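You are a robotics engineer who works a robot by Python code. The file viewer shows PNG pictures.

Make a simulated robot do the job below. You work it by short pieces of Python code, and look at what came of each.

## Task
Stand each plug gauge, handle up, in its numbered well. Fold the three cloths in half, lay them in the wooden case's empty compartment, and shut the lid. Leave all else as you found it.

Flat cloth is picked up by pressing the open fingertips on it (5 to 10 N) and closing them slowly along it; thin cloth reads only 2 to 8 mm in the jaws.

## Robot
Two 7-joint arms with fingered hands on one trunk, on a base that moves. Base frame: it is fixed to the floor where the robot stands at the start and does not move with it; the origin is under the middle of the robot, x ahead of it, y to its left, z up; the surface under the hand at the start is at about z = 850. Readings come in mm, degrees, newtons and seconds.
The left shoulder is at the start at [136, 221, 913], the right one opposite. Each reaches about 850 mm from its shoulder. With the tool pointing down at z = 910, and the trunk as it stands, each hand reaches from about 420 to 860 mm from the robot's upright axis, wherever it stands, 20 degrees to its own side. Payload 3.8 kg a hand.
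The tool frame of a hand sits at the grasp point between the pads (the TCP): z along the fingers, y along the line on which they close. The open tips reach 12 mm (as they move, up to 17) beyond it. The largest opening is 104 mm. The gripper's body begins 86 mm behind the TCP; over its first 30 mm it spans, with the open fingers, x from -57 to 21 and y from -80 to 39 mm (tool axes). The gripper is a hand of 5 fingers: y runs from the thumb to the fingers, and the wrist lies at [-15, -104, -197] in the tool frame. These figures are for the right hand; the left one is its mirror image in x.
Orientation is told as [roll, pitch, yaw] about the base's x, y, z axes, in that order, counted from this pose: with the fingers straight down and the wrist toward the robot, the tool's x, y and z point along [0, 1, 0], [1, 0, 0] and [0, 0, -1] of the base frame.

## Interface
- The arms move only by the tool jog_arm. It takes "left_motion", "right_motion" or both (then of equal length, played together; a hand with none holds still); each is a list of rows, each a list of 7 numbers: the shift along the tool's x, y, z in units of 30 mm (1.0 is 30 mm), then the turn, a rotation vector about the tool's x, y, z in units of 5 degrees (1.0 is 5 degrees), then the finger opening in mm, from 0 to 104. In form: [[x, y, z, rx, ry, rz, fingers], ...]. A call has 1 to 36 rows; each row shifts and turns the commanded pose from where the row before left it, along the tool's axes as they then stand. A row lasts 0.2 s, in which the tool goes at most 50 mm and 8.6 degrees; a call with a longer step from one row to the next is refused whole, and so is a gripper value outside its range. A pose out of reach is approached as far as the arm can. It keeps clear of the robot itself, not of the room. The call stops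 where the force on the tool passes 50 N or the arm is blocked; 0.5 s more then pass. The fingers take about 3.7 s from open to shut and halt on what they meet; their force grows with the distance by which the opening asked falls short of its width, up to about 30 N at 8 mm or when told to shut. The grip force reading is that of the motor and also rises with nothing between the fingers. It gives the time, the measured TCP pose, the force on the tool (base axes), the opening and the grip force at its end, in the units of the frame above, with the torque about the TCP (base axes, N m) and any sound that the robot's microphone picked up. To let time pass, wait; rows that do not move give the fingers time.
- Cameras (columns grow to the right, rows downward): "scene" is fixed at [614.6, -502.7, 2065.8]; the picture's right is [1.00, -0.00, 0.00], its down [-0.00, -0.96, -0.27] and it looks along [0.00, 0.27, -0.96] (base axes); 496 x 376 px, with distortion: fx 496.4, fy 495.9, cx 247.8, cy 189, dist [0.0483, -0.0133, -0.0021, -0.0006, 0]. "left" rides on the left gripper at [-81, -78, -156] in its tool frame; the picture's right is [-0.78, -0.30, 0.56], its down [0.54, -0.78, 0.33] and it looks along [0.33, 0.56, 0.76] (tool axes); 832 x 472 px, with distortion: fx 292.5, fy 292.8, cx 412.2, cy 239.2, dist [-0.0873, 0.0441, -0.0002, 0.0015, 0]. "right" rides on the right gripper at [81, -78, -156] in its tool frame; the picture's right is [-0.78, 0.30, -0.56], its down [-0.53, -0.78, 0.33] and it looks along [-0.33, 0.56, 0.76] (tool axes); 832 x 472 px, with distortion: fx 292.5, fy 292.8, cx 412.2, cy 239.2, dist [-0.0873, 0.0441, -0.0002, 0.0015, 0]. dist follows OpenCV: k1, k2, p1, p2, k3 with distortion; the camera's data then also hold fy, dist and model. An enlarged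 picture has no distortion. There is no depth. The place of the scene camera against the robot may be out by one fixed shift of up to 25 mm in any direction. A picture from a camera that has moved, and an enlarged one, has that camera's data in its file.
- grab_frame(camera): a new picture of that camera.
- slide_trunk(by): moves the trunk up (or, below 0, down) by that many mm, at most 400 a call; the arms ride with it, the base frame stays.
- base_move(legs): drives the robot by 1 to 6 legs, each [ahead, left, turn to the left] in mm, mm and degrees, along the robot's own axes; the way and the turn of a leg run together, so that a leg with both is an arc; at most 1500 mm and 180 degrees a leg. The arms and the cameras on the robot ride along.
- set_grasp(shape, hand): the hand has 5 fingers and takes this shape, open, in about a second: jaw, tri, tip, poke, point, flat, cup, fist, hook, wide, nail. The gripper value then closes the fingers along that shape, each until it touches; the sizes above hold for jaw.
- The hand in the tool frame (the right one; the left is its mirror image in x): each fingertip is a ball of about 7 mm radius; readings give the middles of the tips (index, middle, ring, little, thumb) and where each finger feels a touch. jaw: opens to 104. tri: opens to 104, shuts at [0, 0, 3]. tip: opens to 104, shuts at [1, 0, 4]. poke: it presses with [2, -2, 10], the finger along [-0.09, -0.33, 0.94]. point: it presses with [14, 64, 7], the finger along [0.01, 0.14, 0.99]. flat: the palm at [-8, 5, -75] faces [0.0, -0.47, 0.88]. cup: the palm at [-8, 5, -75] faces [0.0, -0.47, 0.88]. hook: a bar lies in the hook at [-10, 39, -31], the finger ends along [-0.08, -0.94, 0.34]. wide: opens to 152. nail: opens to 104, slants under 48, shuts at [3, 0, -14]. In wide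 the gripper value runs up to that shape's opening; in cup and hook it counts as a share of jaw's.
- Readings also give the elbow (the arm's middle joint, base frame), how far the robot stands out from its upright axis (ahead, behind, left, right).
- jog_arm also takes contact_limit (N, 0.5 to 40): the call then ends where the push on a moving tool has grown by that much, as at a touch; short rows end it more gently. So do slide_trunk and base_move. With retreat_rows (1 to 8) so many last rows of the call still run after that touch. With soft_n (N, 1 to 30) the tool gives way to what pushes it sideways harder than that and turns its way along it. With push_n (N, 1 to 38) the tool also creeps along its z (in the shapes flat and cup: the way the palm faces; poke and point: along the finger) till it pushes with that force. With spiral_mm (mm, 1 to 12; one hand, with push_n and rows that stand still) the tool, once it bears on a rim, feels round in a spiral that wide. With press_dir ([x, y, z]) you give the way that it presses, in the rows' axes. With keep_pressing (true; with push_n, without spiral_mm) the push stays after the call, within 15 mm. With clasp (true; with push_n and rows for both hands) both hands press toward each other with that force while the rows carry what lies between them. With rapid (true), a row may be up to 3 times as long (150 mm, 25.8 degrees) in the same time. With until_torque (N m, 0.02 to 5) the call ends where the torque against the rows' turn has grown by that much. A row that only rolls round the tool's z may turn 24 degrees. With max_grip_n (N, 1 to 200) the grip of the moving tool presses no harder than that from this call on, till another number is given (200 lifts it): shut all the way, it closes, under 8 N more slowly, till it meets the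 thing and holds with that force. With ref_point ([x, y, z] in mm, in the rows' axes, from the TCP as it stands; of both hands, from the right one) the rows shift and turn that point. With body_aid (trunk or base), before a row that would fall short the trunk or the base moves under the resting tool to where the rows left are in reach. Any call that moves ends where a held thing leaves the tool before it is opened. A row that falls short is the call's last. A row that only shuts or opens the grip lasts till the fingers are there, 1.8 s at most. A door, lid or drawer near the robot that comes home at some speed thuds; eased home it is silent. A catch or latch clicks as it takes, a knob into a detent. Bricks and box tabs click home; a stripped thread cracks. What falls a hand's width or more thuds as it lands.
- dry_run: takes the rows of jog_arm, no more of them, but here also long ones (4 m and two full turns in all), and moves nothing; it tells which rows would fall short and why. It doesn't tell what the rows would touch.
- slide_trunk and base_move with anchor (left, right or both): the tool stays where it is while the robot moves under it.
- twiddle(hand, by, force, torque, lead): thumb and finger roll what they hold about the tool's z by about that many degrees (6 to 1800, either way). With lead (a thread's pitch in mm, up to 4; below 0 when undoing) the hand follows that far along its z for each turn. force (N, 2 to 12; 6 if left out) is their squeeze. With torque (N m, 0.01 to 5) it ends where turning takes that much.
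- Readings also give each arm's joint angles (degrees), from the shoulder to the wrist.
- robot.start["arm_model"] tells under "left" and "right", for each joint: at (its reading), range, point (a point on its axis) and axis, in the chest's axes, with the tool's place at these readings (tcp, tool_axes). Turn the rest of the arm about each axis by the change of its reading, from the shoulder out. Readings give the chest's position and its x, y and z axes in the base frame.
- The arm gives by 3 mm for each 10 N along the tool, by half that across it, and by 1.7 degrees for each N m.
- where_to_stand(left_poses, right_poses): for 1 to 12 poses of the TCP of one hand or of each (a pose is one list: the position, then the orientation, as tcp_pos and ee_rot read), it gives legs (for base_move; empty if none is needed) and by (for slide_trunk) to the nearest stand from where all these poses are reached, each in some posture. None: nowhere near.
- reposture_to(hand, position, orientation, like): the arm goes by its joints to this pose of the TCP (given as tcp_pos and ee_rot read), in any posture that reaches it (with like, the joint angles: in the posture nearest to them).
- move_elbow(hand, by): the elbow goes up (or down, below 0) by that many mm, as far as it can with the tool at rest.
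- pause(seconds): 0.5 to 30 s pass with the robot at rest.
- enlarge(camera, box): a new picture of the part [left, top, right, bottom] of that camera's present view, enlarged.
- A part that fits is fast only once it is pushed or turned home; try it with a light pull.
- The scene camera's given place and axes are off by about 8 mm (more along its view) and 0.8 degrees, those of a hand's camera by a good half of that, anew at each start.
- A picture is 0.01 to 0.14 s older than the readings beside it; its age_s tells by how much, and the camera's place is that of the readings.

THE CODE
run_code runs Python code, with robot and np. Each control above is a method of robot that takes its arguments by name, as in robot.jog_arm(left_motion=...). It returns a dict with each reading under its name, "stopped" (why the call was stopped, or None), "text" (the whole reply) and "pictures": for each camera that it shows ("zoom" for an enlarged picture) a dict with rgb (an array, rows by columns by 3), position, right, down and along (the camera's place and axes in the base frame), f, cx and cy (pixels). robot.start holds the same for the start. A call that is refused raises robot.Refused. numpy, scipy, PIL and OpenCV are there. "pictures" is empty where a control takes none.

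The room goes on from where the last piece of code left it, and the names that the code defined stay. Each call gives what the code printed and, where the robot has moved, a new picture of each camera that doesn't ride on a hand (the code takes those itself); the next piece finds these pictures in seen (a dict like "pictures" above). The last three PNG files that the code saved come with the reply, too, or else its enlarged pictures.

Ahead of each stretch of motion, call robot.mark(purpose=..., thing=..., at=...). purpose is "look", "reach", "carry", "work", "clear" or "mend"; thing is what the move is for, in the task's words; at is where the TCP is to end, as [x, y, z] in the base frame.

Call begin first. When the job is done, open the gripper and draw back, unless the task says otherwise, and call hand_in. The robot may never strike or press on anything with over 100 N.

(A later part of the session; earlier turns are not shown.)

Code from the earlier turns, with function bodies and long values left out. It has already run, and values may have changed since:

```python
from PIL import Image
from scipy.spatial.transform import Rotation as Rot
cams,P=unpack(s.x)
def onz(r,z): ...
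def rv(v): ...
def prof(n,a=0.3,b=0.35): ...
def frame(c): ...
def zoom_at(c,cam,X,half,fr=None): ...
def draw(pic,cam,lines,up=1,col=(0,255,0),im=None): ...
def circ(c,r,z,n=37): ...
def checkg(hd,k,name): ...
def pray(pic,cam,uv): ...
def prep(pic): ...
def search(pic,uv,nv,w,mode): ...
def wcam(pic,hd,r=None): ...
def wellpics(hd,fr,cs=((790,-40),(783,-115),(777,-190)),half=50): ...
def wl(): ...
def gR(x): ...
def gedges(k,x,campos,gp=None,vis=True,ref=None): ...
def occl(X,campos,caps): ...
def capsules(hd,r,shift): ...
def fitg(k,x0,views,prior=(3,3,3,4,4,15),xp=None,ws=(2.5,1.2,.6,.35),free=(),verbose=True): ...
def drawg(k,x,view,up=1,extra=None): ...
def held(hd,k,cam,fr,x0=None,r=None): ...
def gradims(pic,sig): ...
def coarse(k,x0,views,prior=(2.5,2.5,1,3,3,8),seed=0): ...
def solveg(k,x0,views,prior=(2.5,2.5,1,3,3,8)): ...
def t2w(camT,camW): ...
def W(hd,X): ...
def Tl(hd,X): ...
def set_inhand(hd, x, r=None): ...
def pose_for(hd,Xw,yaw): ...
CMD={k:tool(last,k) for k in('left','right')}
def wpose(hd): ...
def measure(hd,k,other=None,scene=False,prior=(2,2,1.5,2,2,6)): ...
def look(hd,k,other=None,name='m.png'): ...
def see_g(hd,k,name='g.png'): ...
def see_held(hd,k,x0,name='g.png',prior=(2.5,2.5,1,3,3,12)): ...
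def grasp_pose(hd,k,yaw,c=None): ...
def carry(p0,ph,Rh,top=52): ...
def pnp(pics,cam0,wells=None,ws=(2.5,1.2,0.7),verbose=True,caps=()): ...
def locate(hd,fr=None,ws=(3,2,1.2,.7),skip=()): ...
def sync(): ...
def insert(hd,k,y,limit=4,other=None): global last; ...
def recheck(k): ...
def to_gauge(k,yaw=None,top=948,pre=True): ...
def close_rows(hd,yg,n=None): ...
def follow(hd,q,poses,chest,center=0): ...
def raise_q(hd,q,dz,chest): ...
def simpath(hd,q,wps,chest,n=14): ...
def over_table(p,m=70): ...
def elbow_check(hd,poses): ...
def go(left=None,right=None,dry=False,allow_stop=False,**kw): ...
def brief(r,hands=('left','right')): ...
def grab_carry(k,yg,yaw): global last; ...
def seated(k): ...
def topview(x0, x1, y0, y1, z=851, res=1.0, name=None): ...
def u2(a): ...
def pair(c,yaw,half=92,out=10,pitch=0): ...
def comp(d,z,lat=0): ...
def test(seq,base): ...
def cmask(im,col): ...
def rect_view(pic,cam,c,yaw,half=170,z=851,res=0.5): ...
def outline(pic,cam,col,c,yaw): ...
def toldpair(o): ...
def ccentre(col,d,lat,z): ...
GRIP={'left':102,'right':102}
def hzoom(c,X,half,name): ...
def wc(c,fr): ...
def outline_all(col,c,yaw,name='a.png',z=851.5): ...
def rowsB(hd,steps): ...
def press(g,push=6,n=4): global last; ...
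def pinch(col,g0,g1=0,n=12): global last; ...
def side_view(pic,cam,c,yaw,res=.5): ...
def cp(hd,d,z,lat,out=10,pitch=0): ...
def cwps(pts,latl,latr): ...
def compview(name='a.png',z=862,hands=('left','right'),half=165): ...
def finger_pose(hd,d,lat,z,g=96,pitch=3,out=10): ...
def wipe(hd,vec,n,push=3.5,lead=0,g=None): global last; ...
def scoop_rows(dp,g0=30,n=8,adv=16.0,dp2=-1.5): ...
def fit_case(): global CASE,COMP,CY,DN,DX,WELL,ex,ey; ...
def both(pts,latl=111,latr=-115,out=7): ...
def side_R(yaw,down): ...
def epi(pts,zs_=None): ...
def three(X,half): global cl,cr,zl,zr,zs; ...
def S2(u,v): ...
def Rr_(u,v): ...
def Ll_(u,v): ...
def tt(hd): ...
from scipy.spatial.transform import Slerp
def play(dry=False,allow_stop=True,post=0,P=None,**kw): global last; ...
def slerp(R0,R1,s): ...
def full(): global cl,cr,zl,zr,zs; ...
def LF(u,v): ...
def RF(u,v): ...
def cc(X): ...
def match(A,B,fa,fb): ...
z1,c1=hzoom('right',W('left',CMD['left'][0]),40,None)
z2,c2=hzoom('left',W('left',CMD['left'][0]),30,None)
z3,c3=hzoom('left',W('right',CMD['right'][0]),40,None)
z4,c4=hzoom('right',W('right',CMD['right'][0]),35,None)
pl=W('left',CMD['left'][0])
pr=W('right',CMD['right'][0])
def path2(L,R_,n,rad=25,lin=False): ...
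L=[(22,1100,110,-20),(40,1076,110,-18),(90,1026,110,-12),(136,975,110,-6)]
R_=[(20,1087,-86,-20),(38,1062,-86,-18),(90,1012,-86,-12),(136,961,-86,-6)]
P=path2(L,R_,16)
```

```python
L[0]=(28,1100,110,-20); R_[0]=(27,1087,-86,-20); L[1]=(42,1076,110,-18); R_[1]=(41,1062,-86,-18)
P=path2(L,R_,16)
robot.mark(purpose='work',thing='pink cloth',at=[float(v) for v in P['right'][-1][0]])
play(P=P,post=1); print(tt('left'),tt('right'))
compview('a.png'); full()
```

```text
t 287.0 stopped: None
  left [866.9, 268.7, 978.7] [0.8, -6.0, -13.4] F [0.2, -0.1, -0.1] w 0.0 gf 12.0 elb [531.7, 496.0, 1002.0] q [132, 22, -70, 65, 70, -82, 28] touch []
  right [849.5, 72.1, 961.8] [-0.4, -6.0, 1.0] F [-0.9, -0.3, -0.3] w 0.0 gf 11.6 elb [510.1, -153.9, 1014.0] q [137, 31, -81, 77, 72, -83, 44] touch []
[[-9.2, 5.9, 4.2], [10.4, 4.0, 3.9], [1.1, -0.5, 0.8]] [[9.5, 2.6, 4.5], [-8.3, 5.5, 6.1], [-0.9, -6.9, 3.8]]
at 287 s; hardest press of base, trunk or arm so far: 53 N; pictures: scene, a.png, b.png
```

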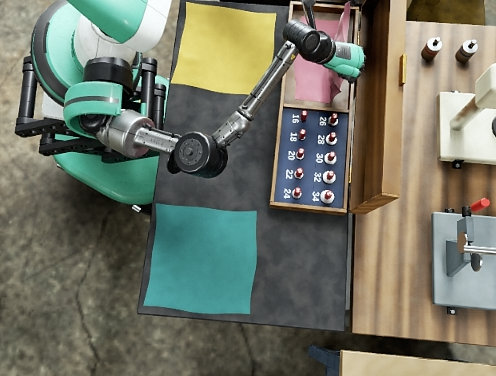

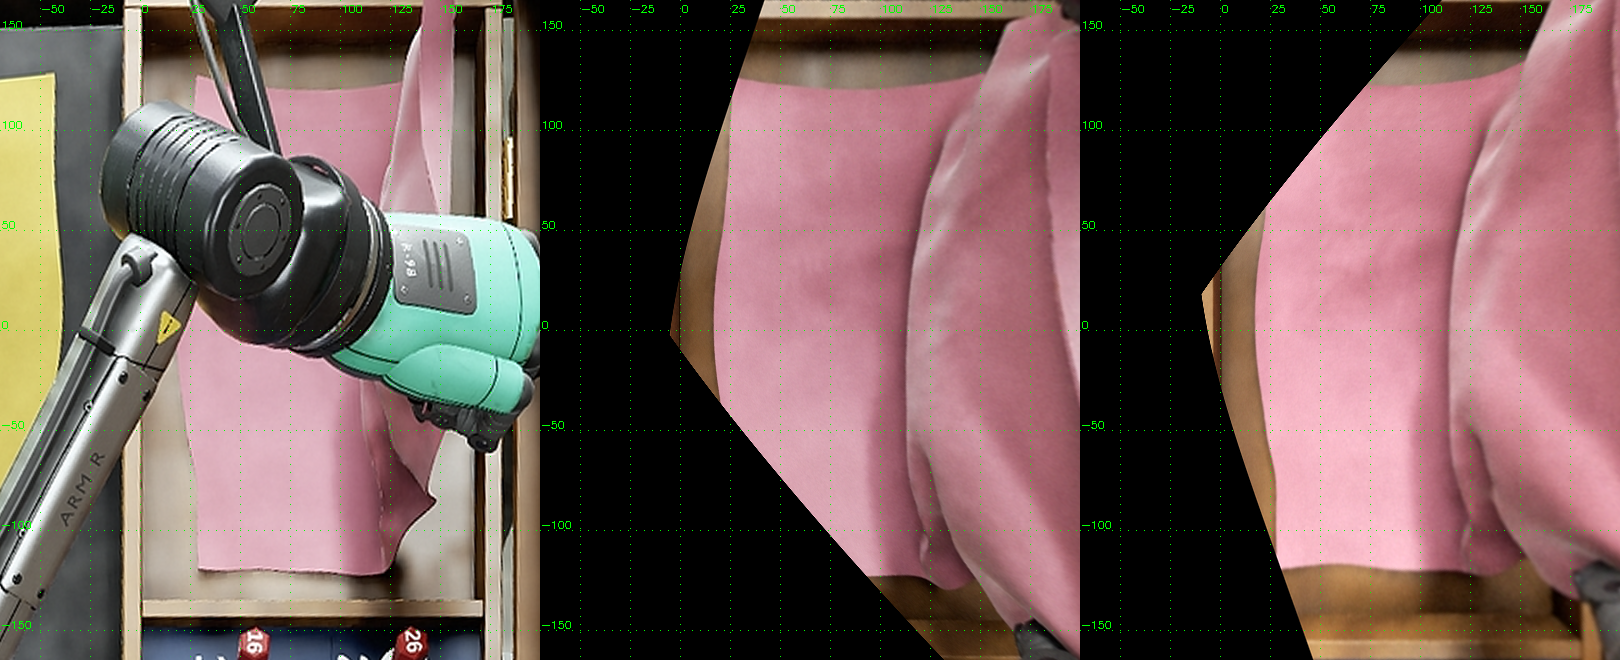

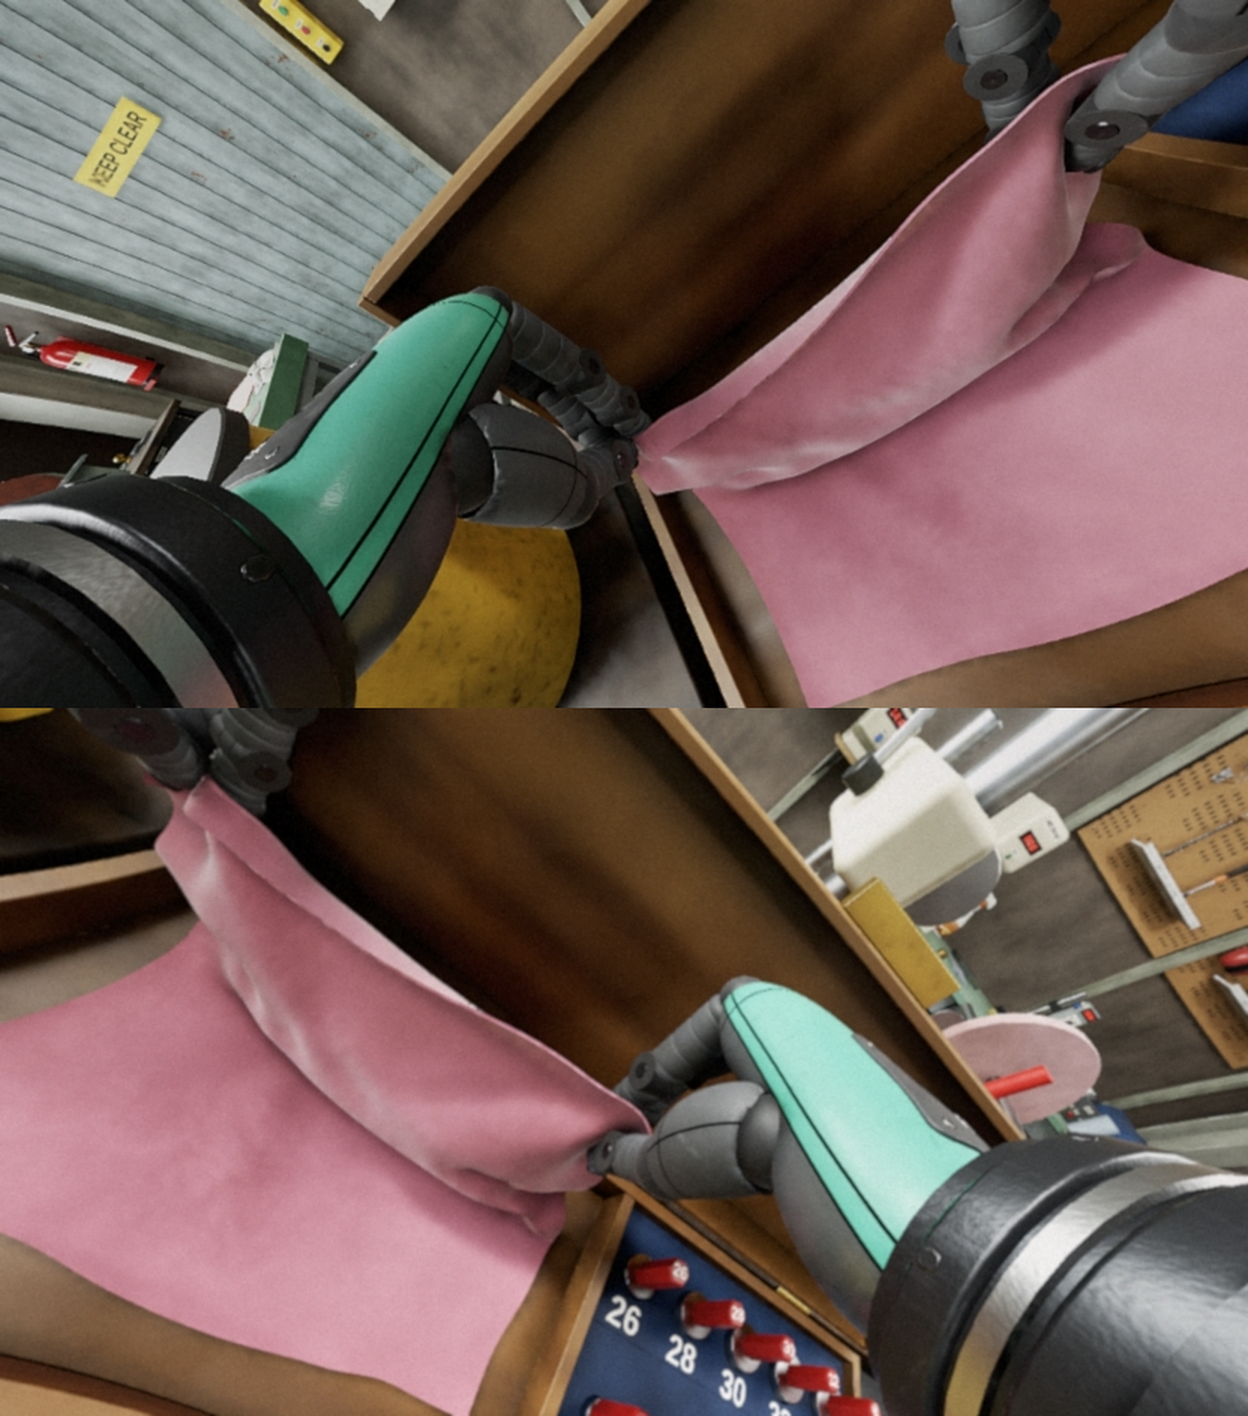

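```python
sync()
L=[(100,965,112,-4),(66,932,114,-2),(44,880,114,0)]
R_=[(104,952,-85,-4),(75,923,-83,-2),(56,880,-83,0)]
P=path2(L,R_,13); play(P=P,dry=True)
robot.mark(purpose='work',thing='pink cloth',at=[float(v) for v in P['right'][-1][0]])
play(P=P); print(tt('left'),tt('right'))
compview('a.png',z=866); full()
```

```text
max step 15.8 mm 0.8 deg
['every row is in reach']
  sim left elbow min over table 9999 margin 27 err 0.1 end elbow [508. 572. 952.] [122.  38. -70.  97.  71. -86.  44.]
  sim right elbow min over table 984 margin 28 err 0.2 end elbow [ 494. -198.  984.] [131.  41. -82. 100.  73. -86.  58.]
t 290.0 stopped: None
  left [777.0, 282.7, 884.6] [0.1, -0.3, -12.9] F [1.0, 0.3, 2.9] w 0.0 gf 11.9 elb [507.1, 573.2, 956.2] q [123, 38, -71, 97, 72, -86, 44] touch []
  right [769.9, 83.9, 881.5] [-0.1, 0.3, 0.8] F [-0.7, -0.5, 0.9] w 0.0 gf 11.6 elb [494.1, -197.0, 986.0] q [132, 41, -82, 100, 73, -86, 58] touch []
[[-9.2, 5.9, 4.2], [10.4, 4.0, 3.9], [1.1, -0.5, 0.8]] [[9.5, 2.6, 4.5], [-8.3, 5.5, 6.1], [-0.9, -6.9, 3.8]]
at 290 s; hardest press of base, trunk or arm so far: 53 N; pictures: scene, a.png, b.png
```

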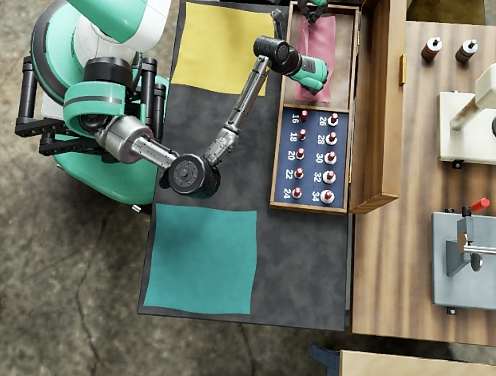

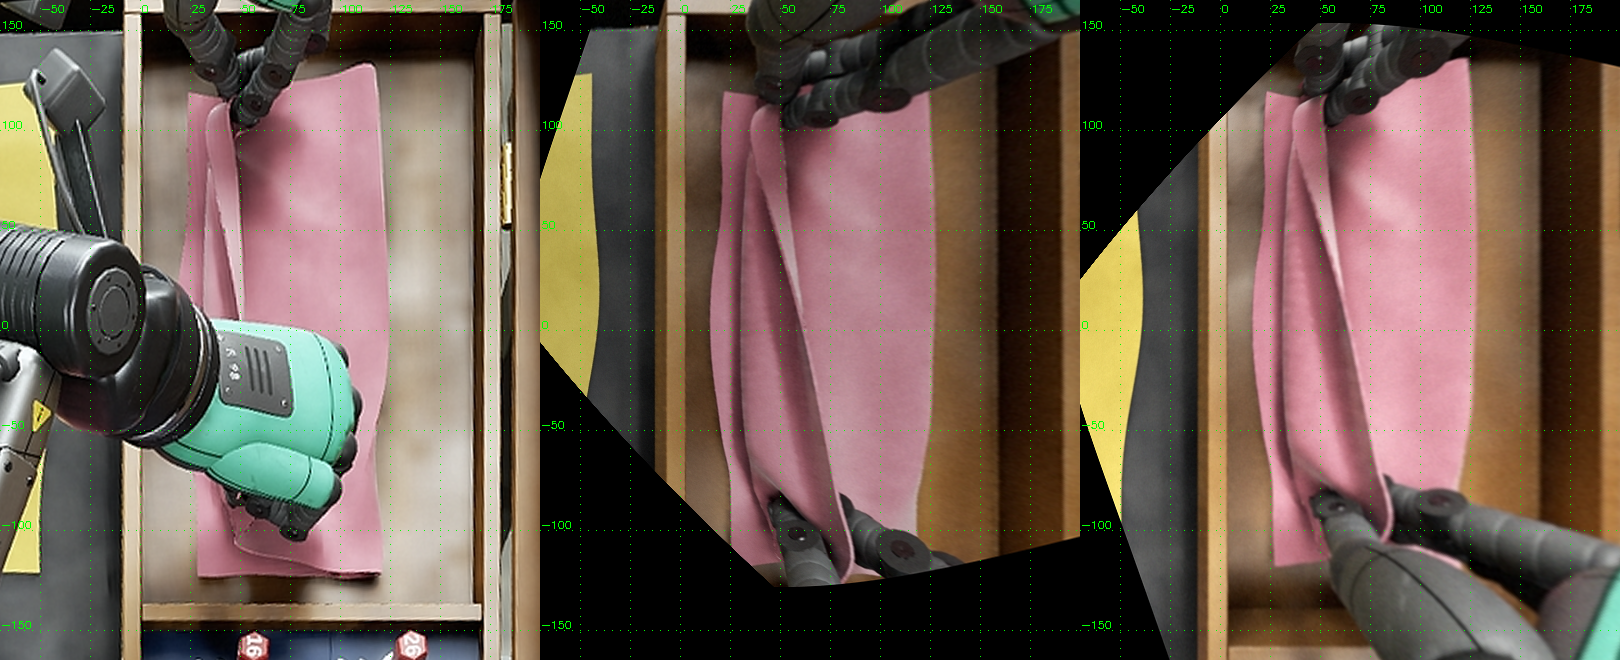

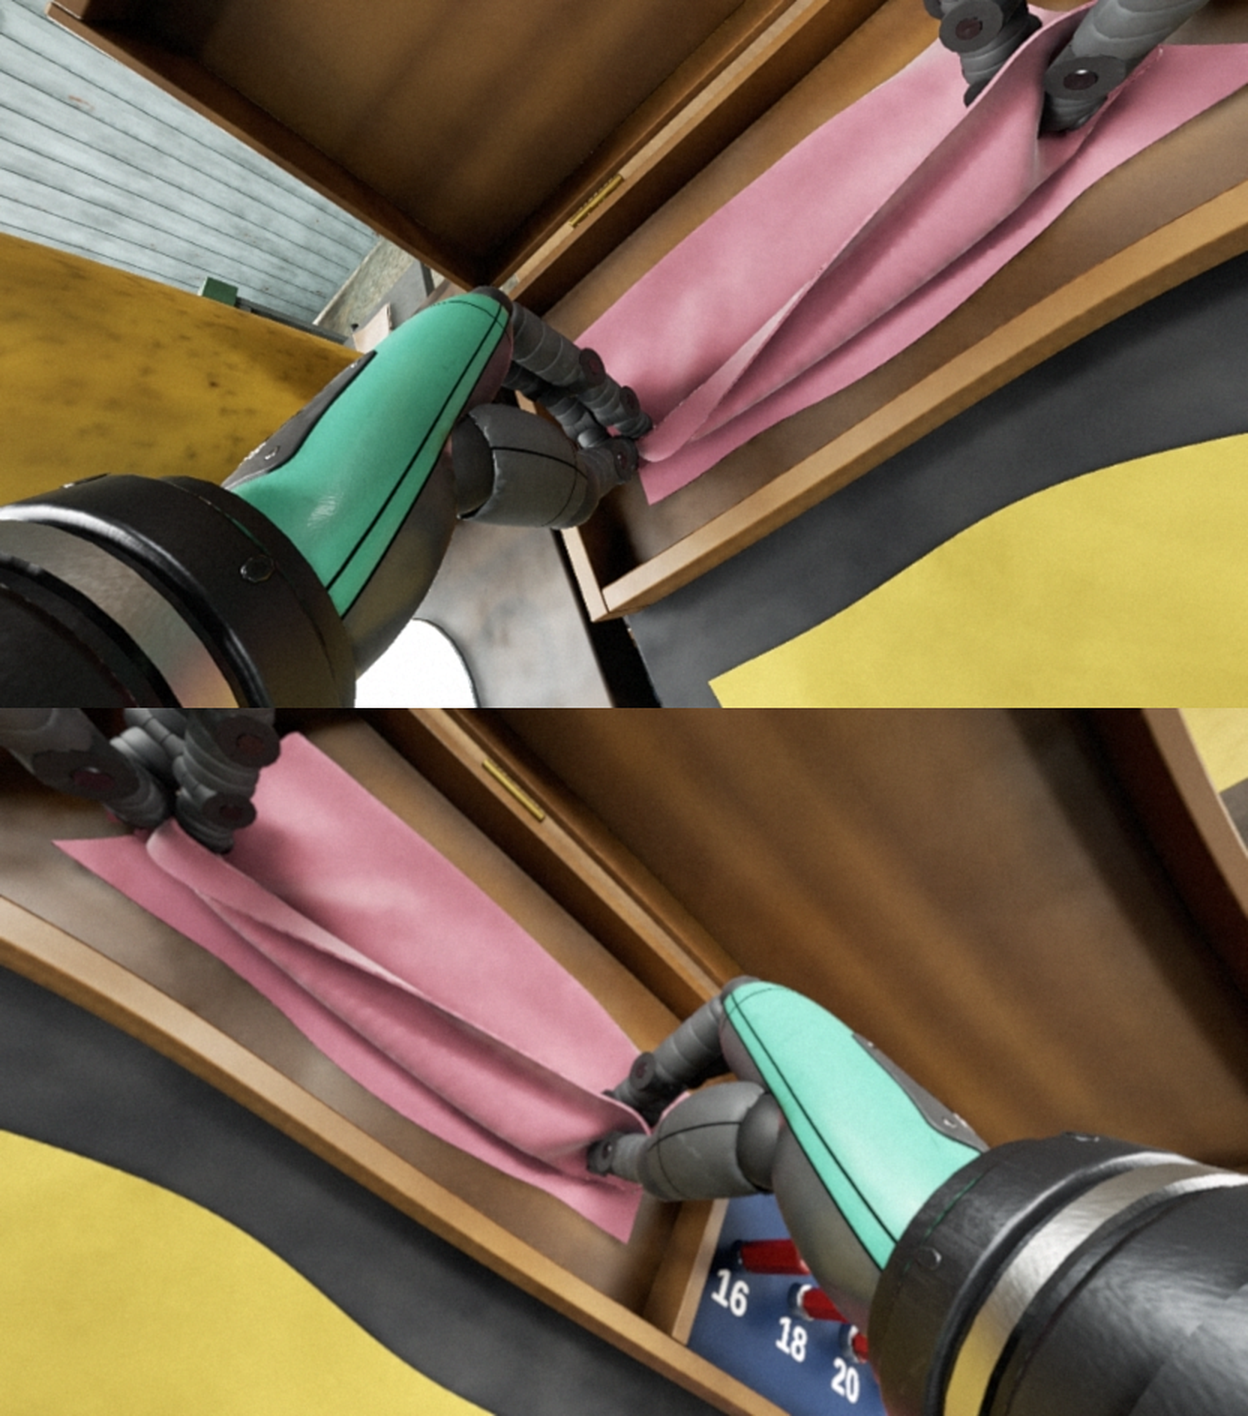

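```python
sync()
L=[(62,945,112,-4),(115,993,112,-14),(150,980,112,-22),(176,958,112,-26)]
R_=[(68,938,-85,-4),(115,982,-86,-14),(150,969,-86,-22),(176,947,-86,-26)]
P=path2(L,R_,15); play(P=P,dry=True)
# clearance of the left hand to the lid's side rim plane
p,R=P['left'][-1][:2]; pw=W('left',p)
for nm,t in dict(midtip=[10,12,8],midPIP=[12,45,-40],ringPIP=[30,48,-50],littleK=[52,40,-75],knuck=[45,41,-100]).items():
    c=cc(pw+R@np.array(t,float)); print(nm,c,'gap to rim plane',round(181+(c[2]-885)*.176-c[0]))
```

```text
max step 22.1 mm 4.2 deg
['every row is in reach']
  sim left elbow min over table 9999 margin 28 err 0.1 end elbow [526. 534. 967.] [125.  30. -73.  80.  53. -64.  40.]
  sim right elbow min over table 987 margin 27 err 0.2 end elbow [ 503. -182.  990.] [133.  37. -85.  89.  51. -68.  56.]
midtip [191.1 120.5 955.8] gap to rim plane 2
midPIP [ 199.7  118.5 1013.4] gap to rim plane 4
ringPIP [ 200.   136.  1024.7] gap to rim plane 6
littleK [ 184.3  158.8 1044.9] gap to rim plane 25
knuck [ 173.4  151.7 1067.4] gap to rim plane 40
at 290 s; hardest press of base, trunk or arm so far: 53 N; pictures: scene
```

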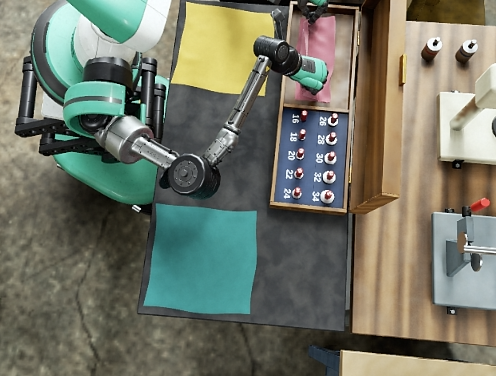

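```python
L[-1]=(172,959,111,-29); R_[-1]=(173,948,-86,-29)
P=path2(L,R_,15)
robot.mark(purpose='work',thing='pink cloth',at=[float(v) for v in P['right'][-1][0]])
play(P=P); print(tt('left'),tt('right'))
compview('a.png',z=862); full()
```

```text
t 293.4 stopped: None
  left [903.7, 265.5, 960.3] [4.0, -28.4, -14.4] F [0.0, -0.4, -0.1] w 0.0 gf 12.0 elb [523.2, 542.8, 961.0] q [124, 32, -72, 84, 50, -63, 42] touch []
  right [886.8, 67.7, 947.4] [-3.8, -28.6, 1.9] F [-0.6, 0.4, -0.6] w 0.0 gf 11.5 elb [500.0, -187.9, 988.0] q [132, 39, -86, 93, 47, -68, 59] touch []
[[-9.2, 5.9, 4.2], [10.4, 4.0, 3.9], [1.4, -1.5, 1.5]] [[9.5, 2.6, 4.5], [-8.3, 5.5, 6.1], [-0.9, -6.9, 3.8]]
at 293 s; hardest press of base, trunk or arm so far: 53 N; pictures: scene, a.png, b.png
```

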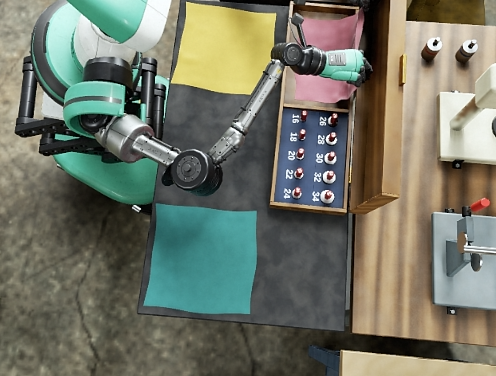

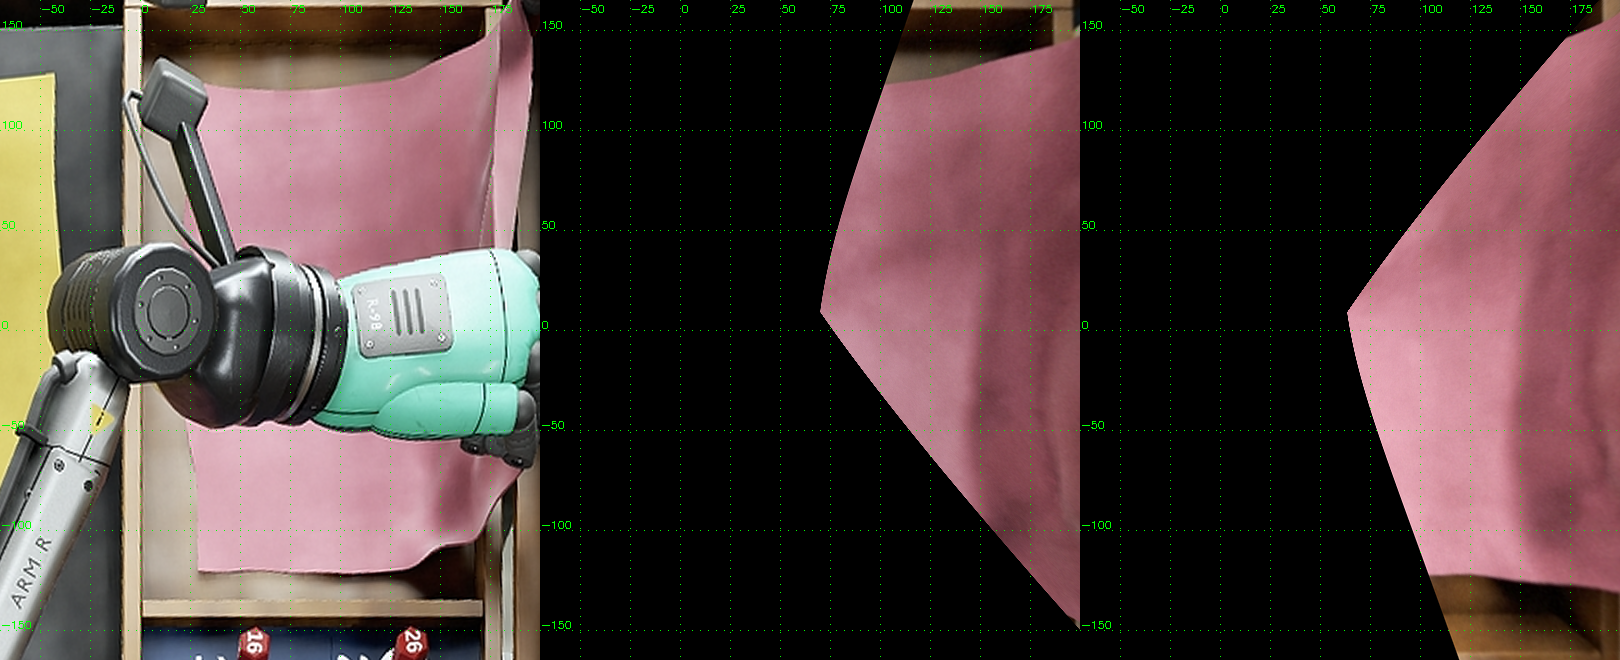

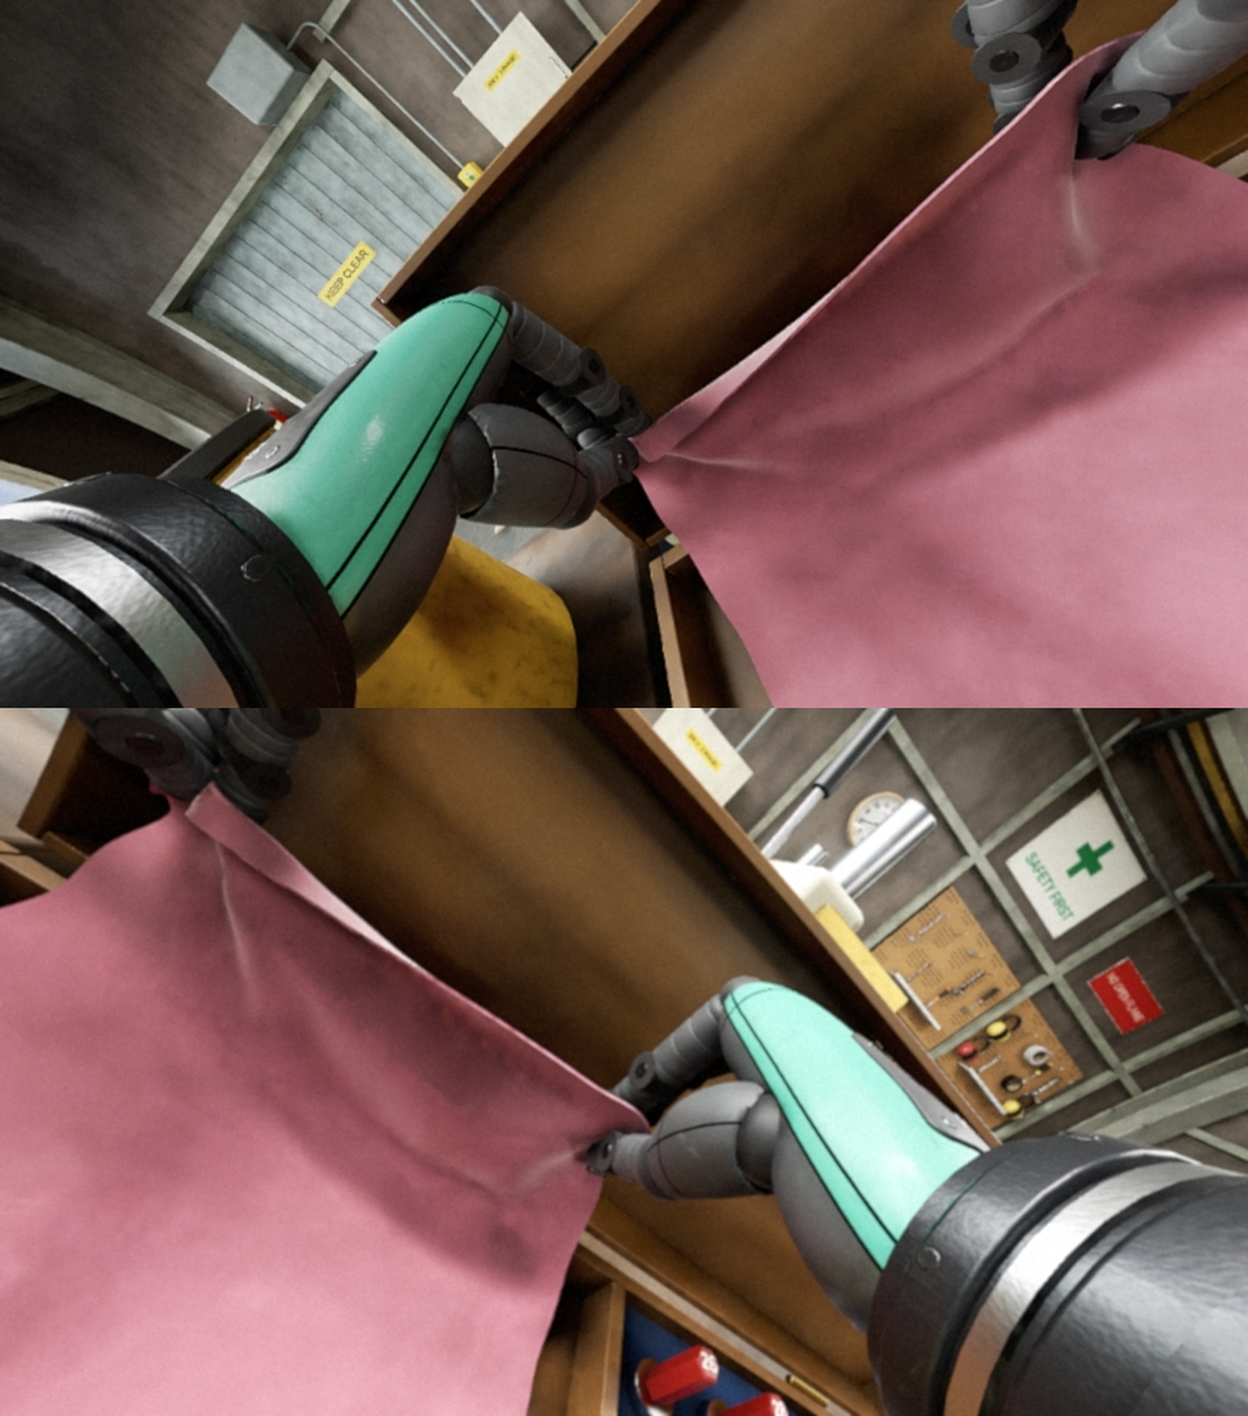

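```python
sync()
L=[(150,955,112,-22),(105,943,113,-10),(72,913,114,-3),(50,883,114,0)]
R_=[(153,944,-86,-22),(110,933,-85,-10),(81,909,-84,-3),(62,883,-83,0)]
P=path2(L,R_,13)
robot.mark(purpose='work',thing='pink cloth',at=[float(v) for v in P['right'][-1][0]])
play(P=P); print(tt('left'),tt('right'))
compview('a.png',z=865); full()
```

```text
t 296.5 stopped: None
  left [782.6, 282.2, 886.9] [-0.2, -0.3, -13.3] F [0.4, 0.1, 0.6] w 0.0 gf 11.9 elb [508.0, 569.9, 956.9] q [123, 38, -71, 96, 72, -85, 43] touch []
  right [776.7, 81.7, 884.0] [-0.4, -0.2, 0.9] F [-0.6, -0.2, 0.1] w 0.0 gf 12.3 elb [494.1, -196.0, 990.0] q [133, 40, -84, 99, 74, -85, 57] touch []
[[-9.2, 5.9, 4.2], [10.4, 4.0, 3.9], [1.5, -1.5, -0.1]] [[9.5, 2.6, 4.5], [-8.3, 5.5, 6.1], [-0.9, -6.9, 3.8]]
at 296 s; hardest press of base, trunk or arm so far: 53 N; pictures: scene, a.png, b.png
```

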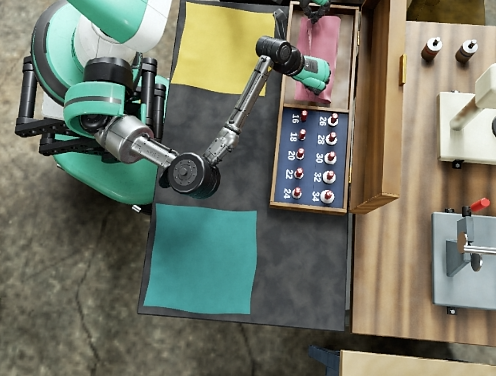

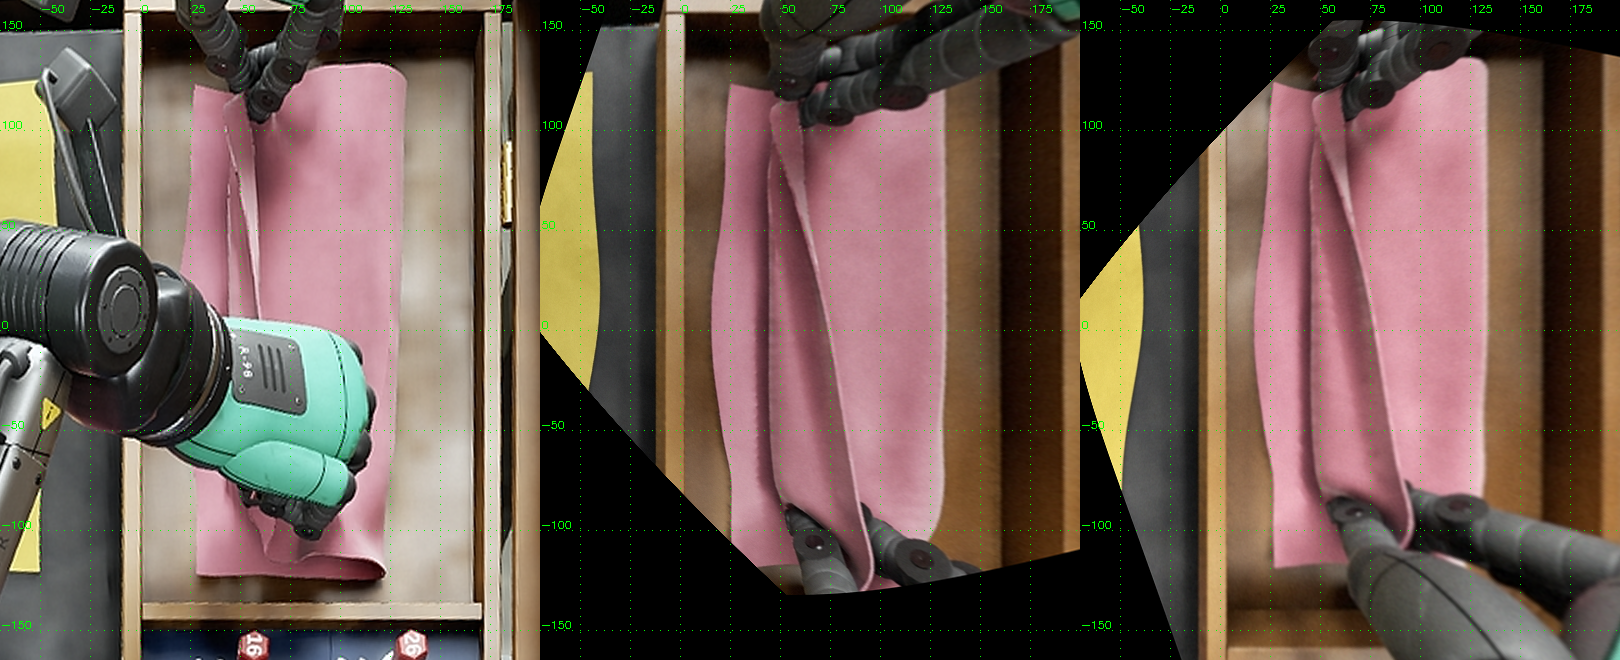

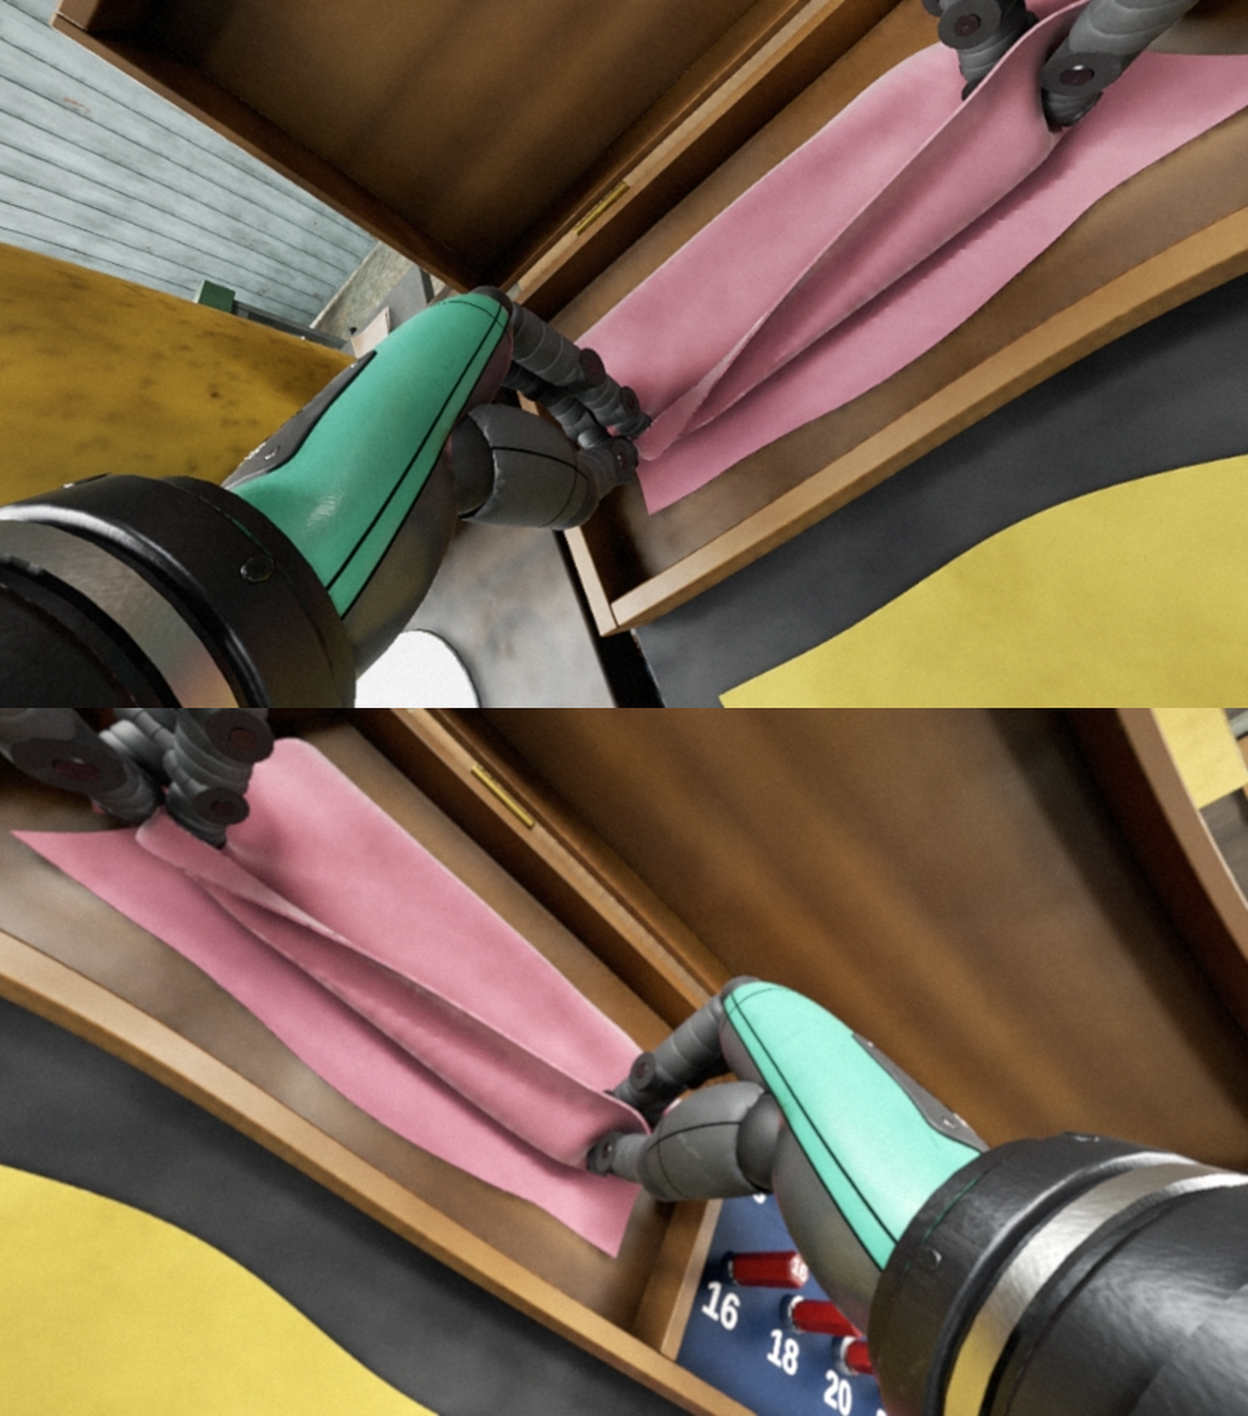

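```python
sync()
L=[(40,897,114,-24)]; R_=[(45,897,-83,-24)]
P1=path2(L,R_,5)
save_cmd=dict(CMD); save_g=dict(GRIP)
for hd in P1: CMD[hd]=P1[hd][-1][:2]; GRIP[hd]=26
P2=path2([(28,908,114,-26,26),(0,935,114,-22,30),(-45,975,112,-10,30)],[(32,908,-83,-26,26),(2,935,-83,-22,30),(-45,975,-85,-10,30)],10)
CMD.update(save_cmd); GRIP.update(save_g)
P={hd:P1[hd]+[(P1[hd][-1][0],P1[hd][-1][1],26.)]+P2[hd] for hd in P1}
play(P=P,dry=True)
robot.mark(purpose='clear',thing='pink cloth',at=[float(v) for v in P['right'][-1][0]])
play(P=P); print(tt('left'),tt('right'))
compview('a.png',z=864); full()
```

```text
max step 16.8 mm 6.6 deg
['every row is in reach']
  sim left elbow min over table 9999 margin 22 err 0.1 end elbow [474. 605. 989.] [132.  46. -64. 115.  76. -93.  53.]
  sim right elbow min over table 984 margin 18 err 0.1 end elbow [ 460. -216. 1029.] [144.  45. -76. 117.  78. -97.  68.]
t 300.6 stopped: None
  left [687.8, 290.2, 977.0] [1.3, -9.6, -13.3] F [0.2, 0.0, 0.1] w 31.5 gf 0.1 elb [475.0, 603.9, 989.1] q [131, 46, -63, 114, 76, -94, 52] touch []
  right [670.2, 93.4, 975.9] [-1.1, -10.0, 1.0] F [-0.5, -0.5, -0.2] w 29.5 gf 0.1 elb [461.0, -216.0, 1028.0] q [143, 45, -75, 118, 78, -97, 68] touch []
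[[-9.3, 22.2, 3.9], [9.1, 21.6, 4.0], [0.5, -23.1, 2.6]] [[8.1, 22.3, 4.2], [-9.0, 22.4, 3.4], [0.6, -23.9, 3.2]]
at 301 s; hardest press of base, trunk or arm so far: 53 N; pictures: scene, a.png, b.png
```

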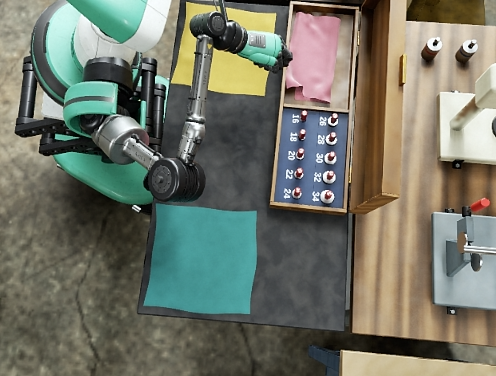

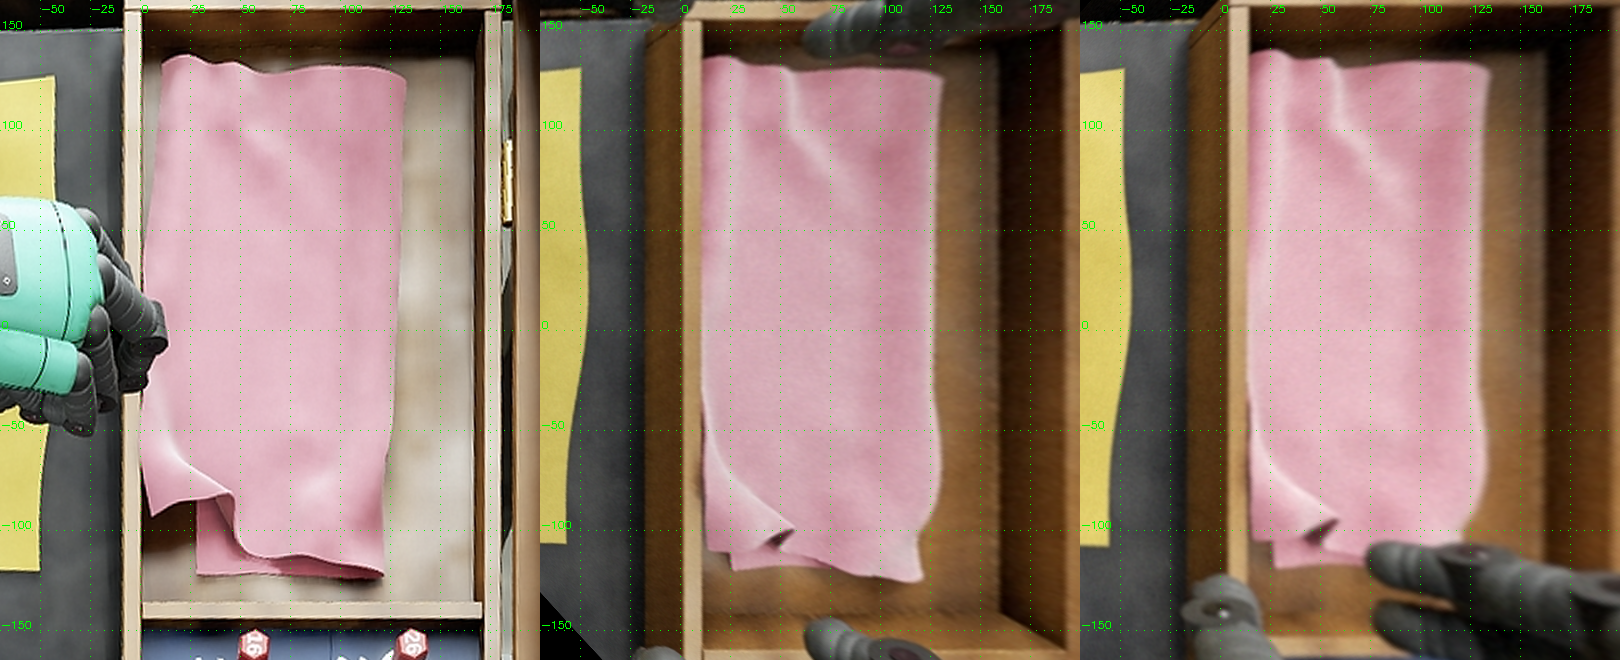

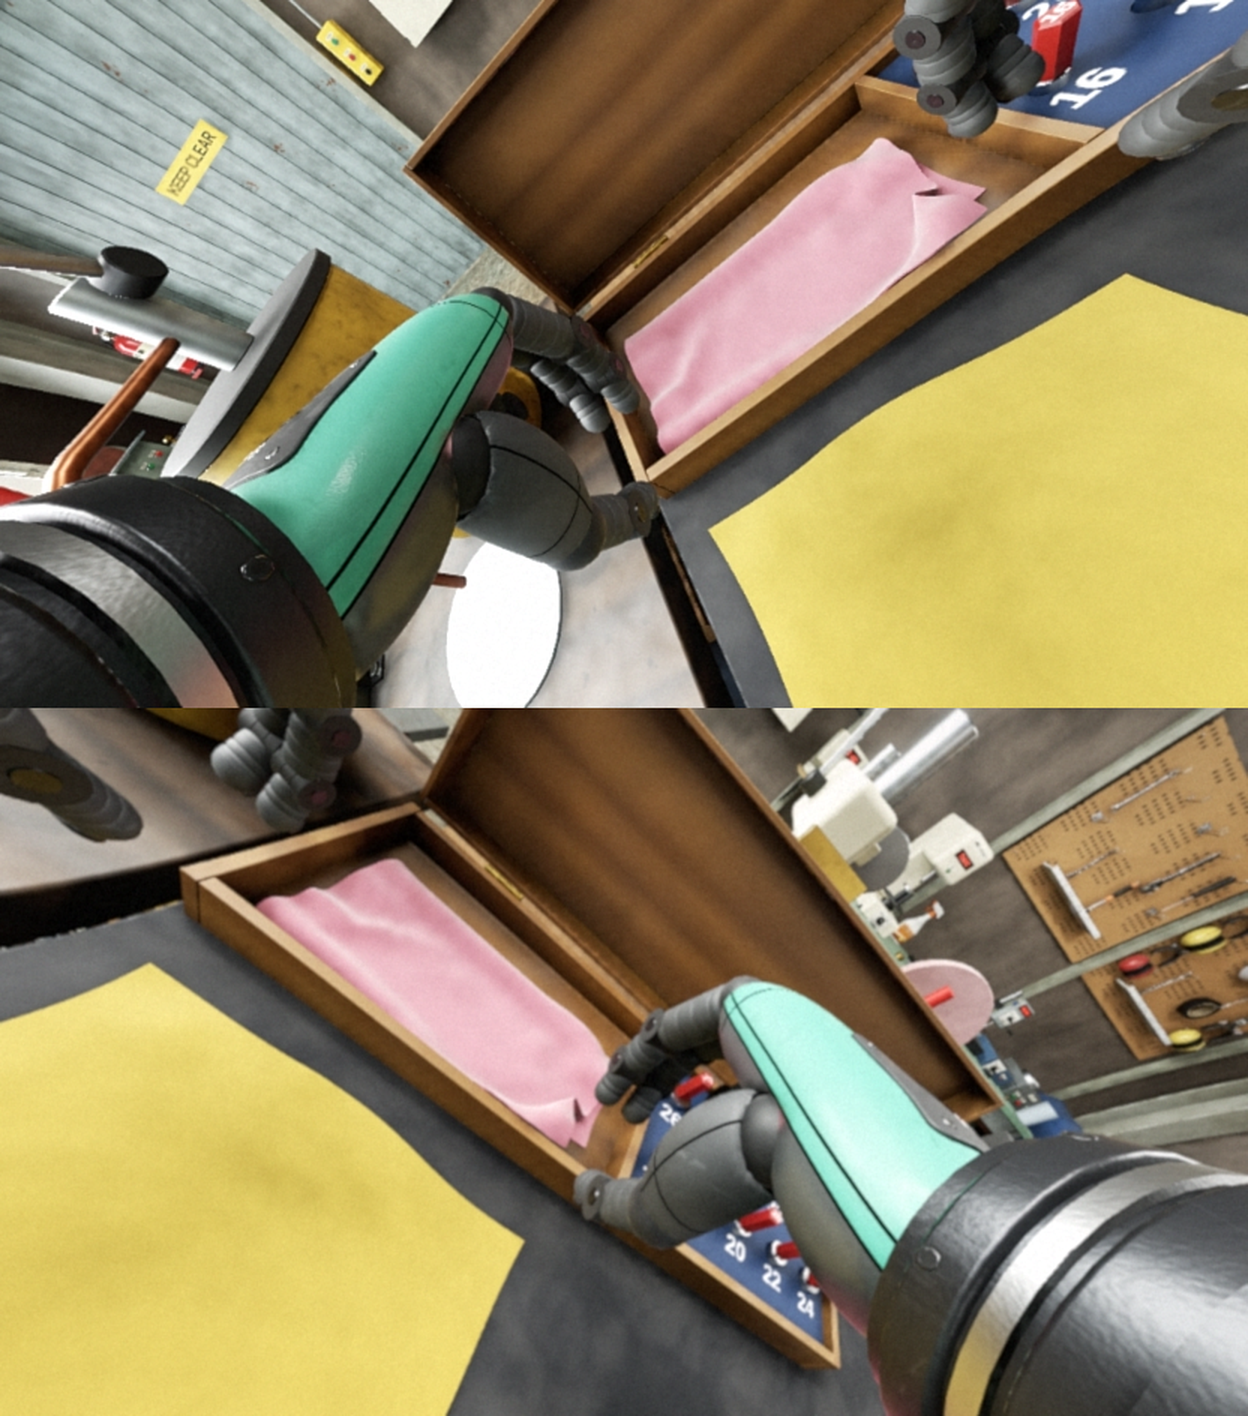

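```python
three(comp(60,868,-95),60)
z=zoom_at('scene',cams['S'],comp(60,868,100),60); Image.fromarray(z['rgb']).resize((992,750),Image.LANCZOS).save('c.png')
```

```text
at 301 s; hardest press of base, trunk or arm so far: 53 N; pictures: a.png, b.png, c.png
```

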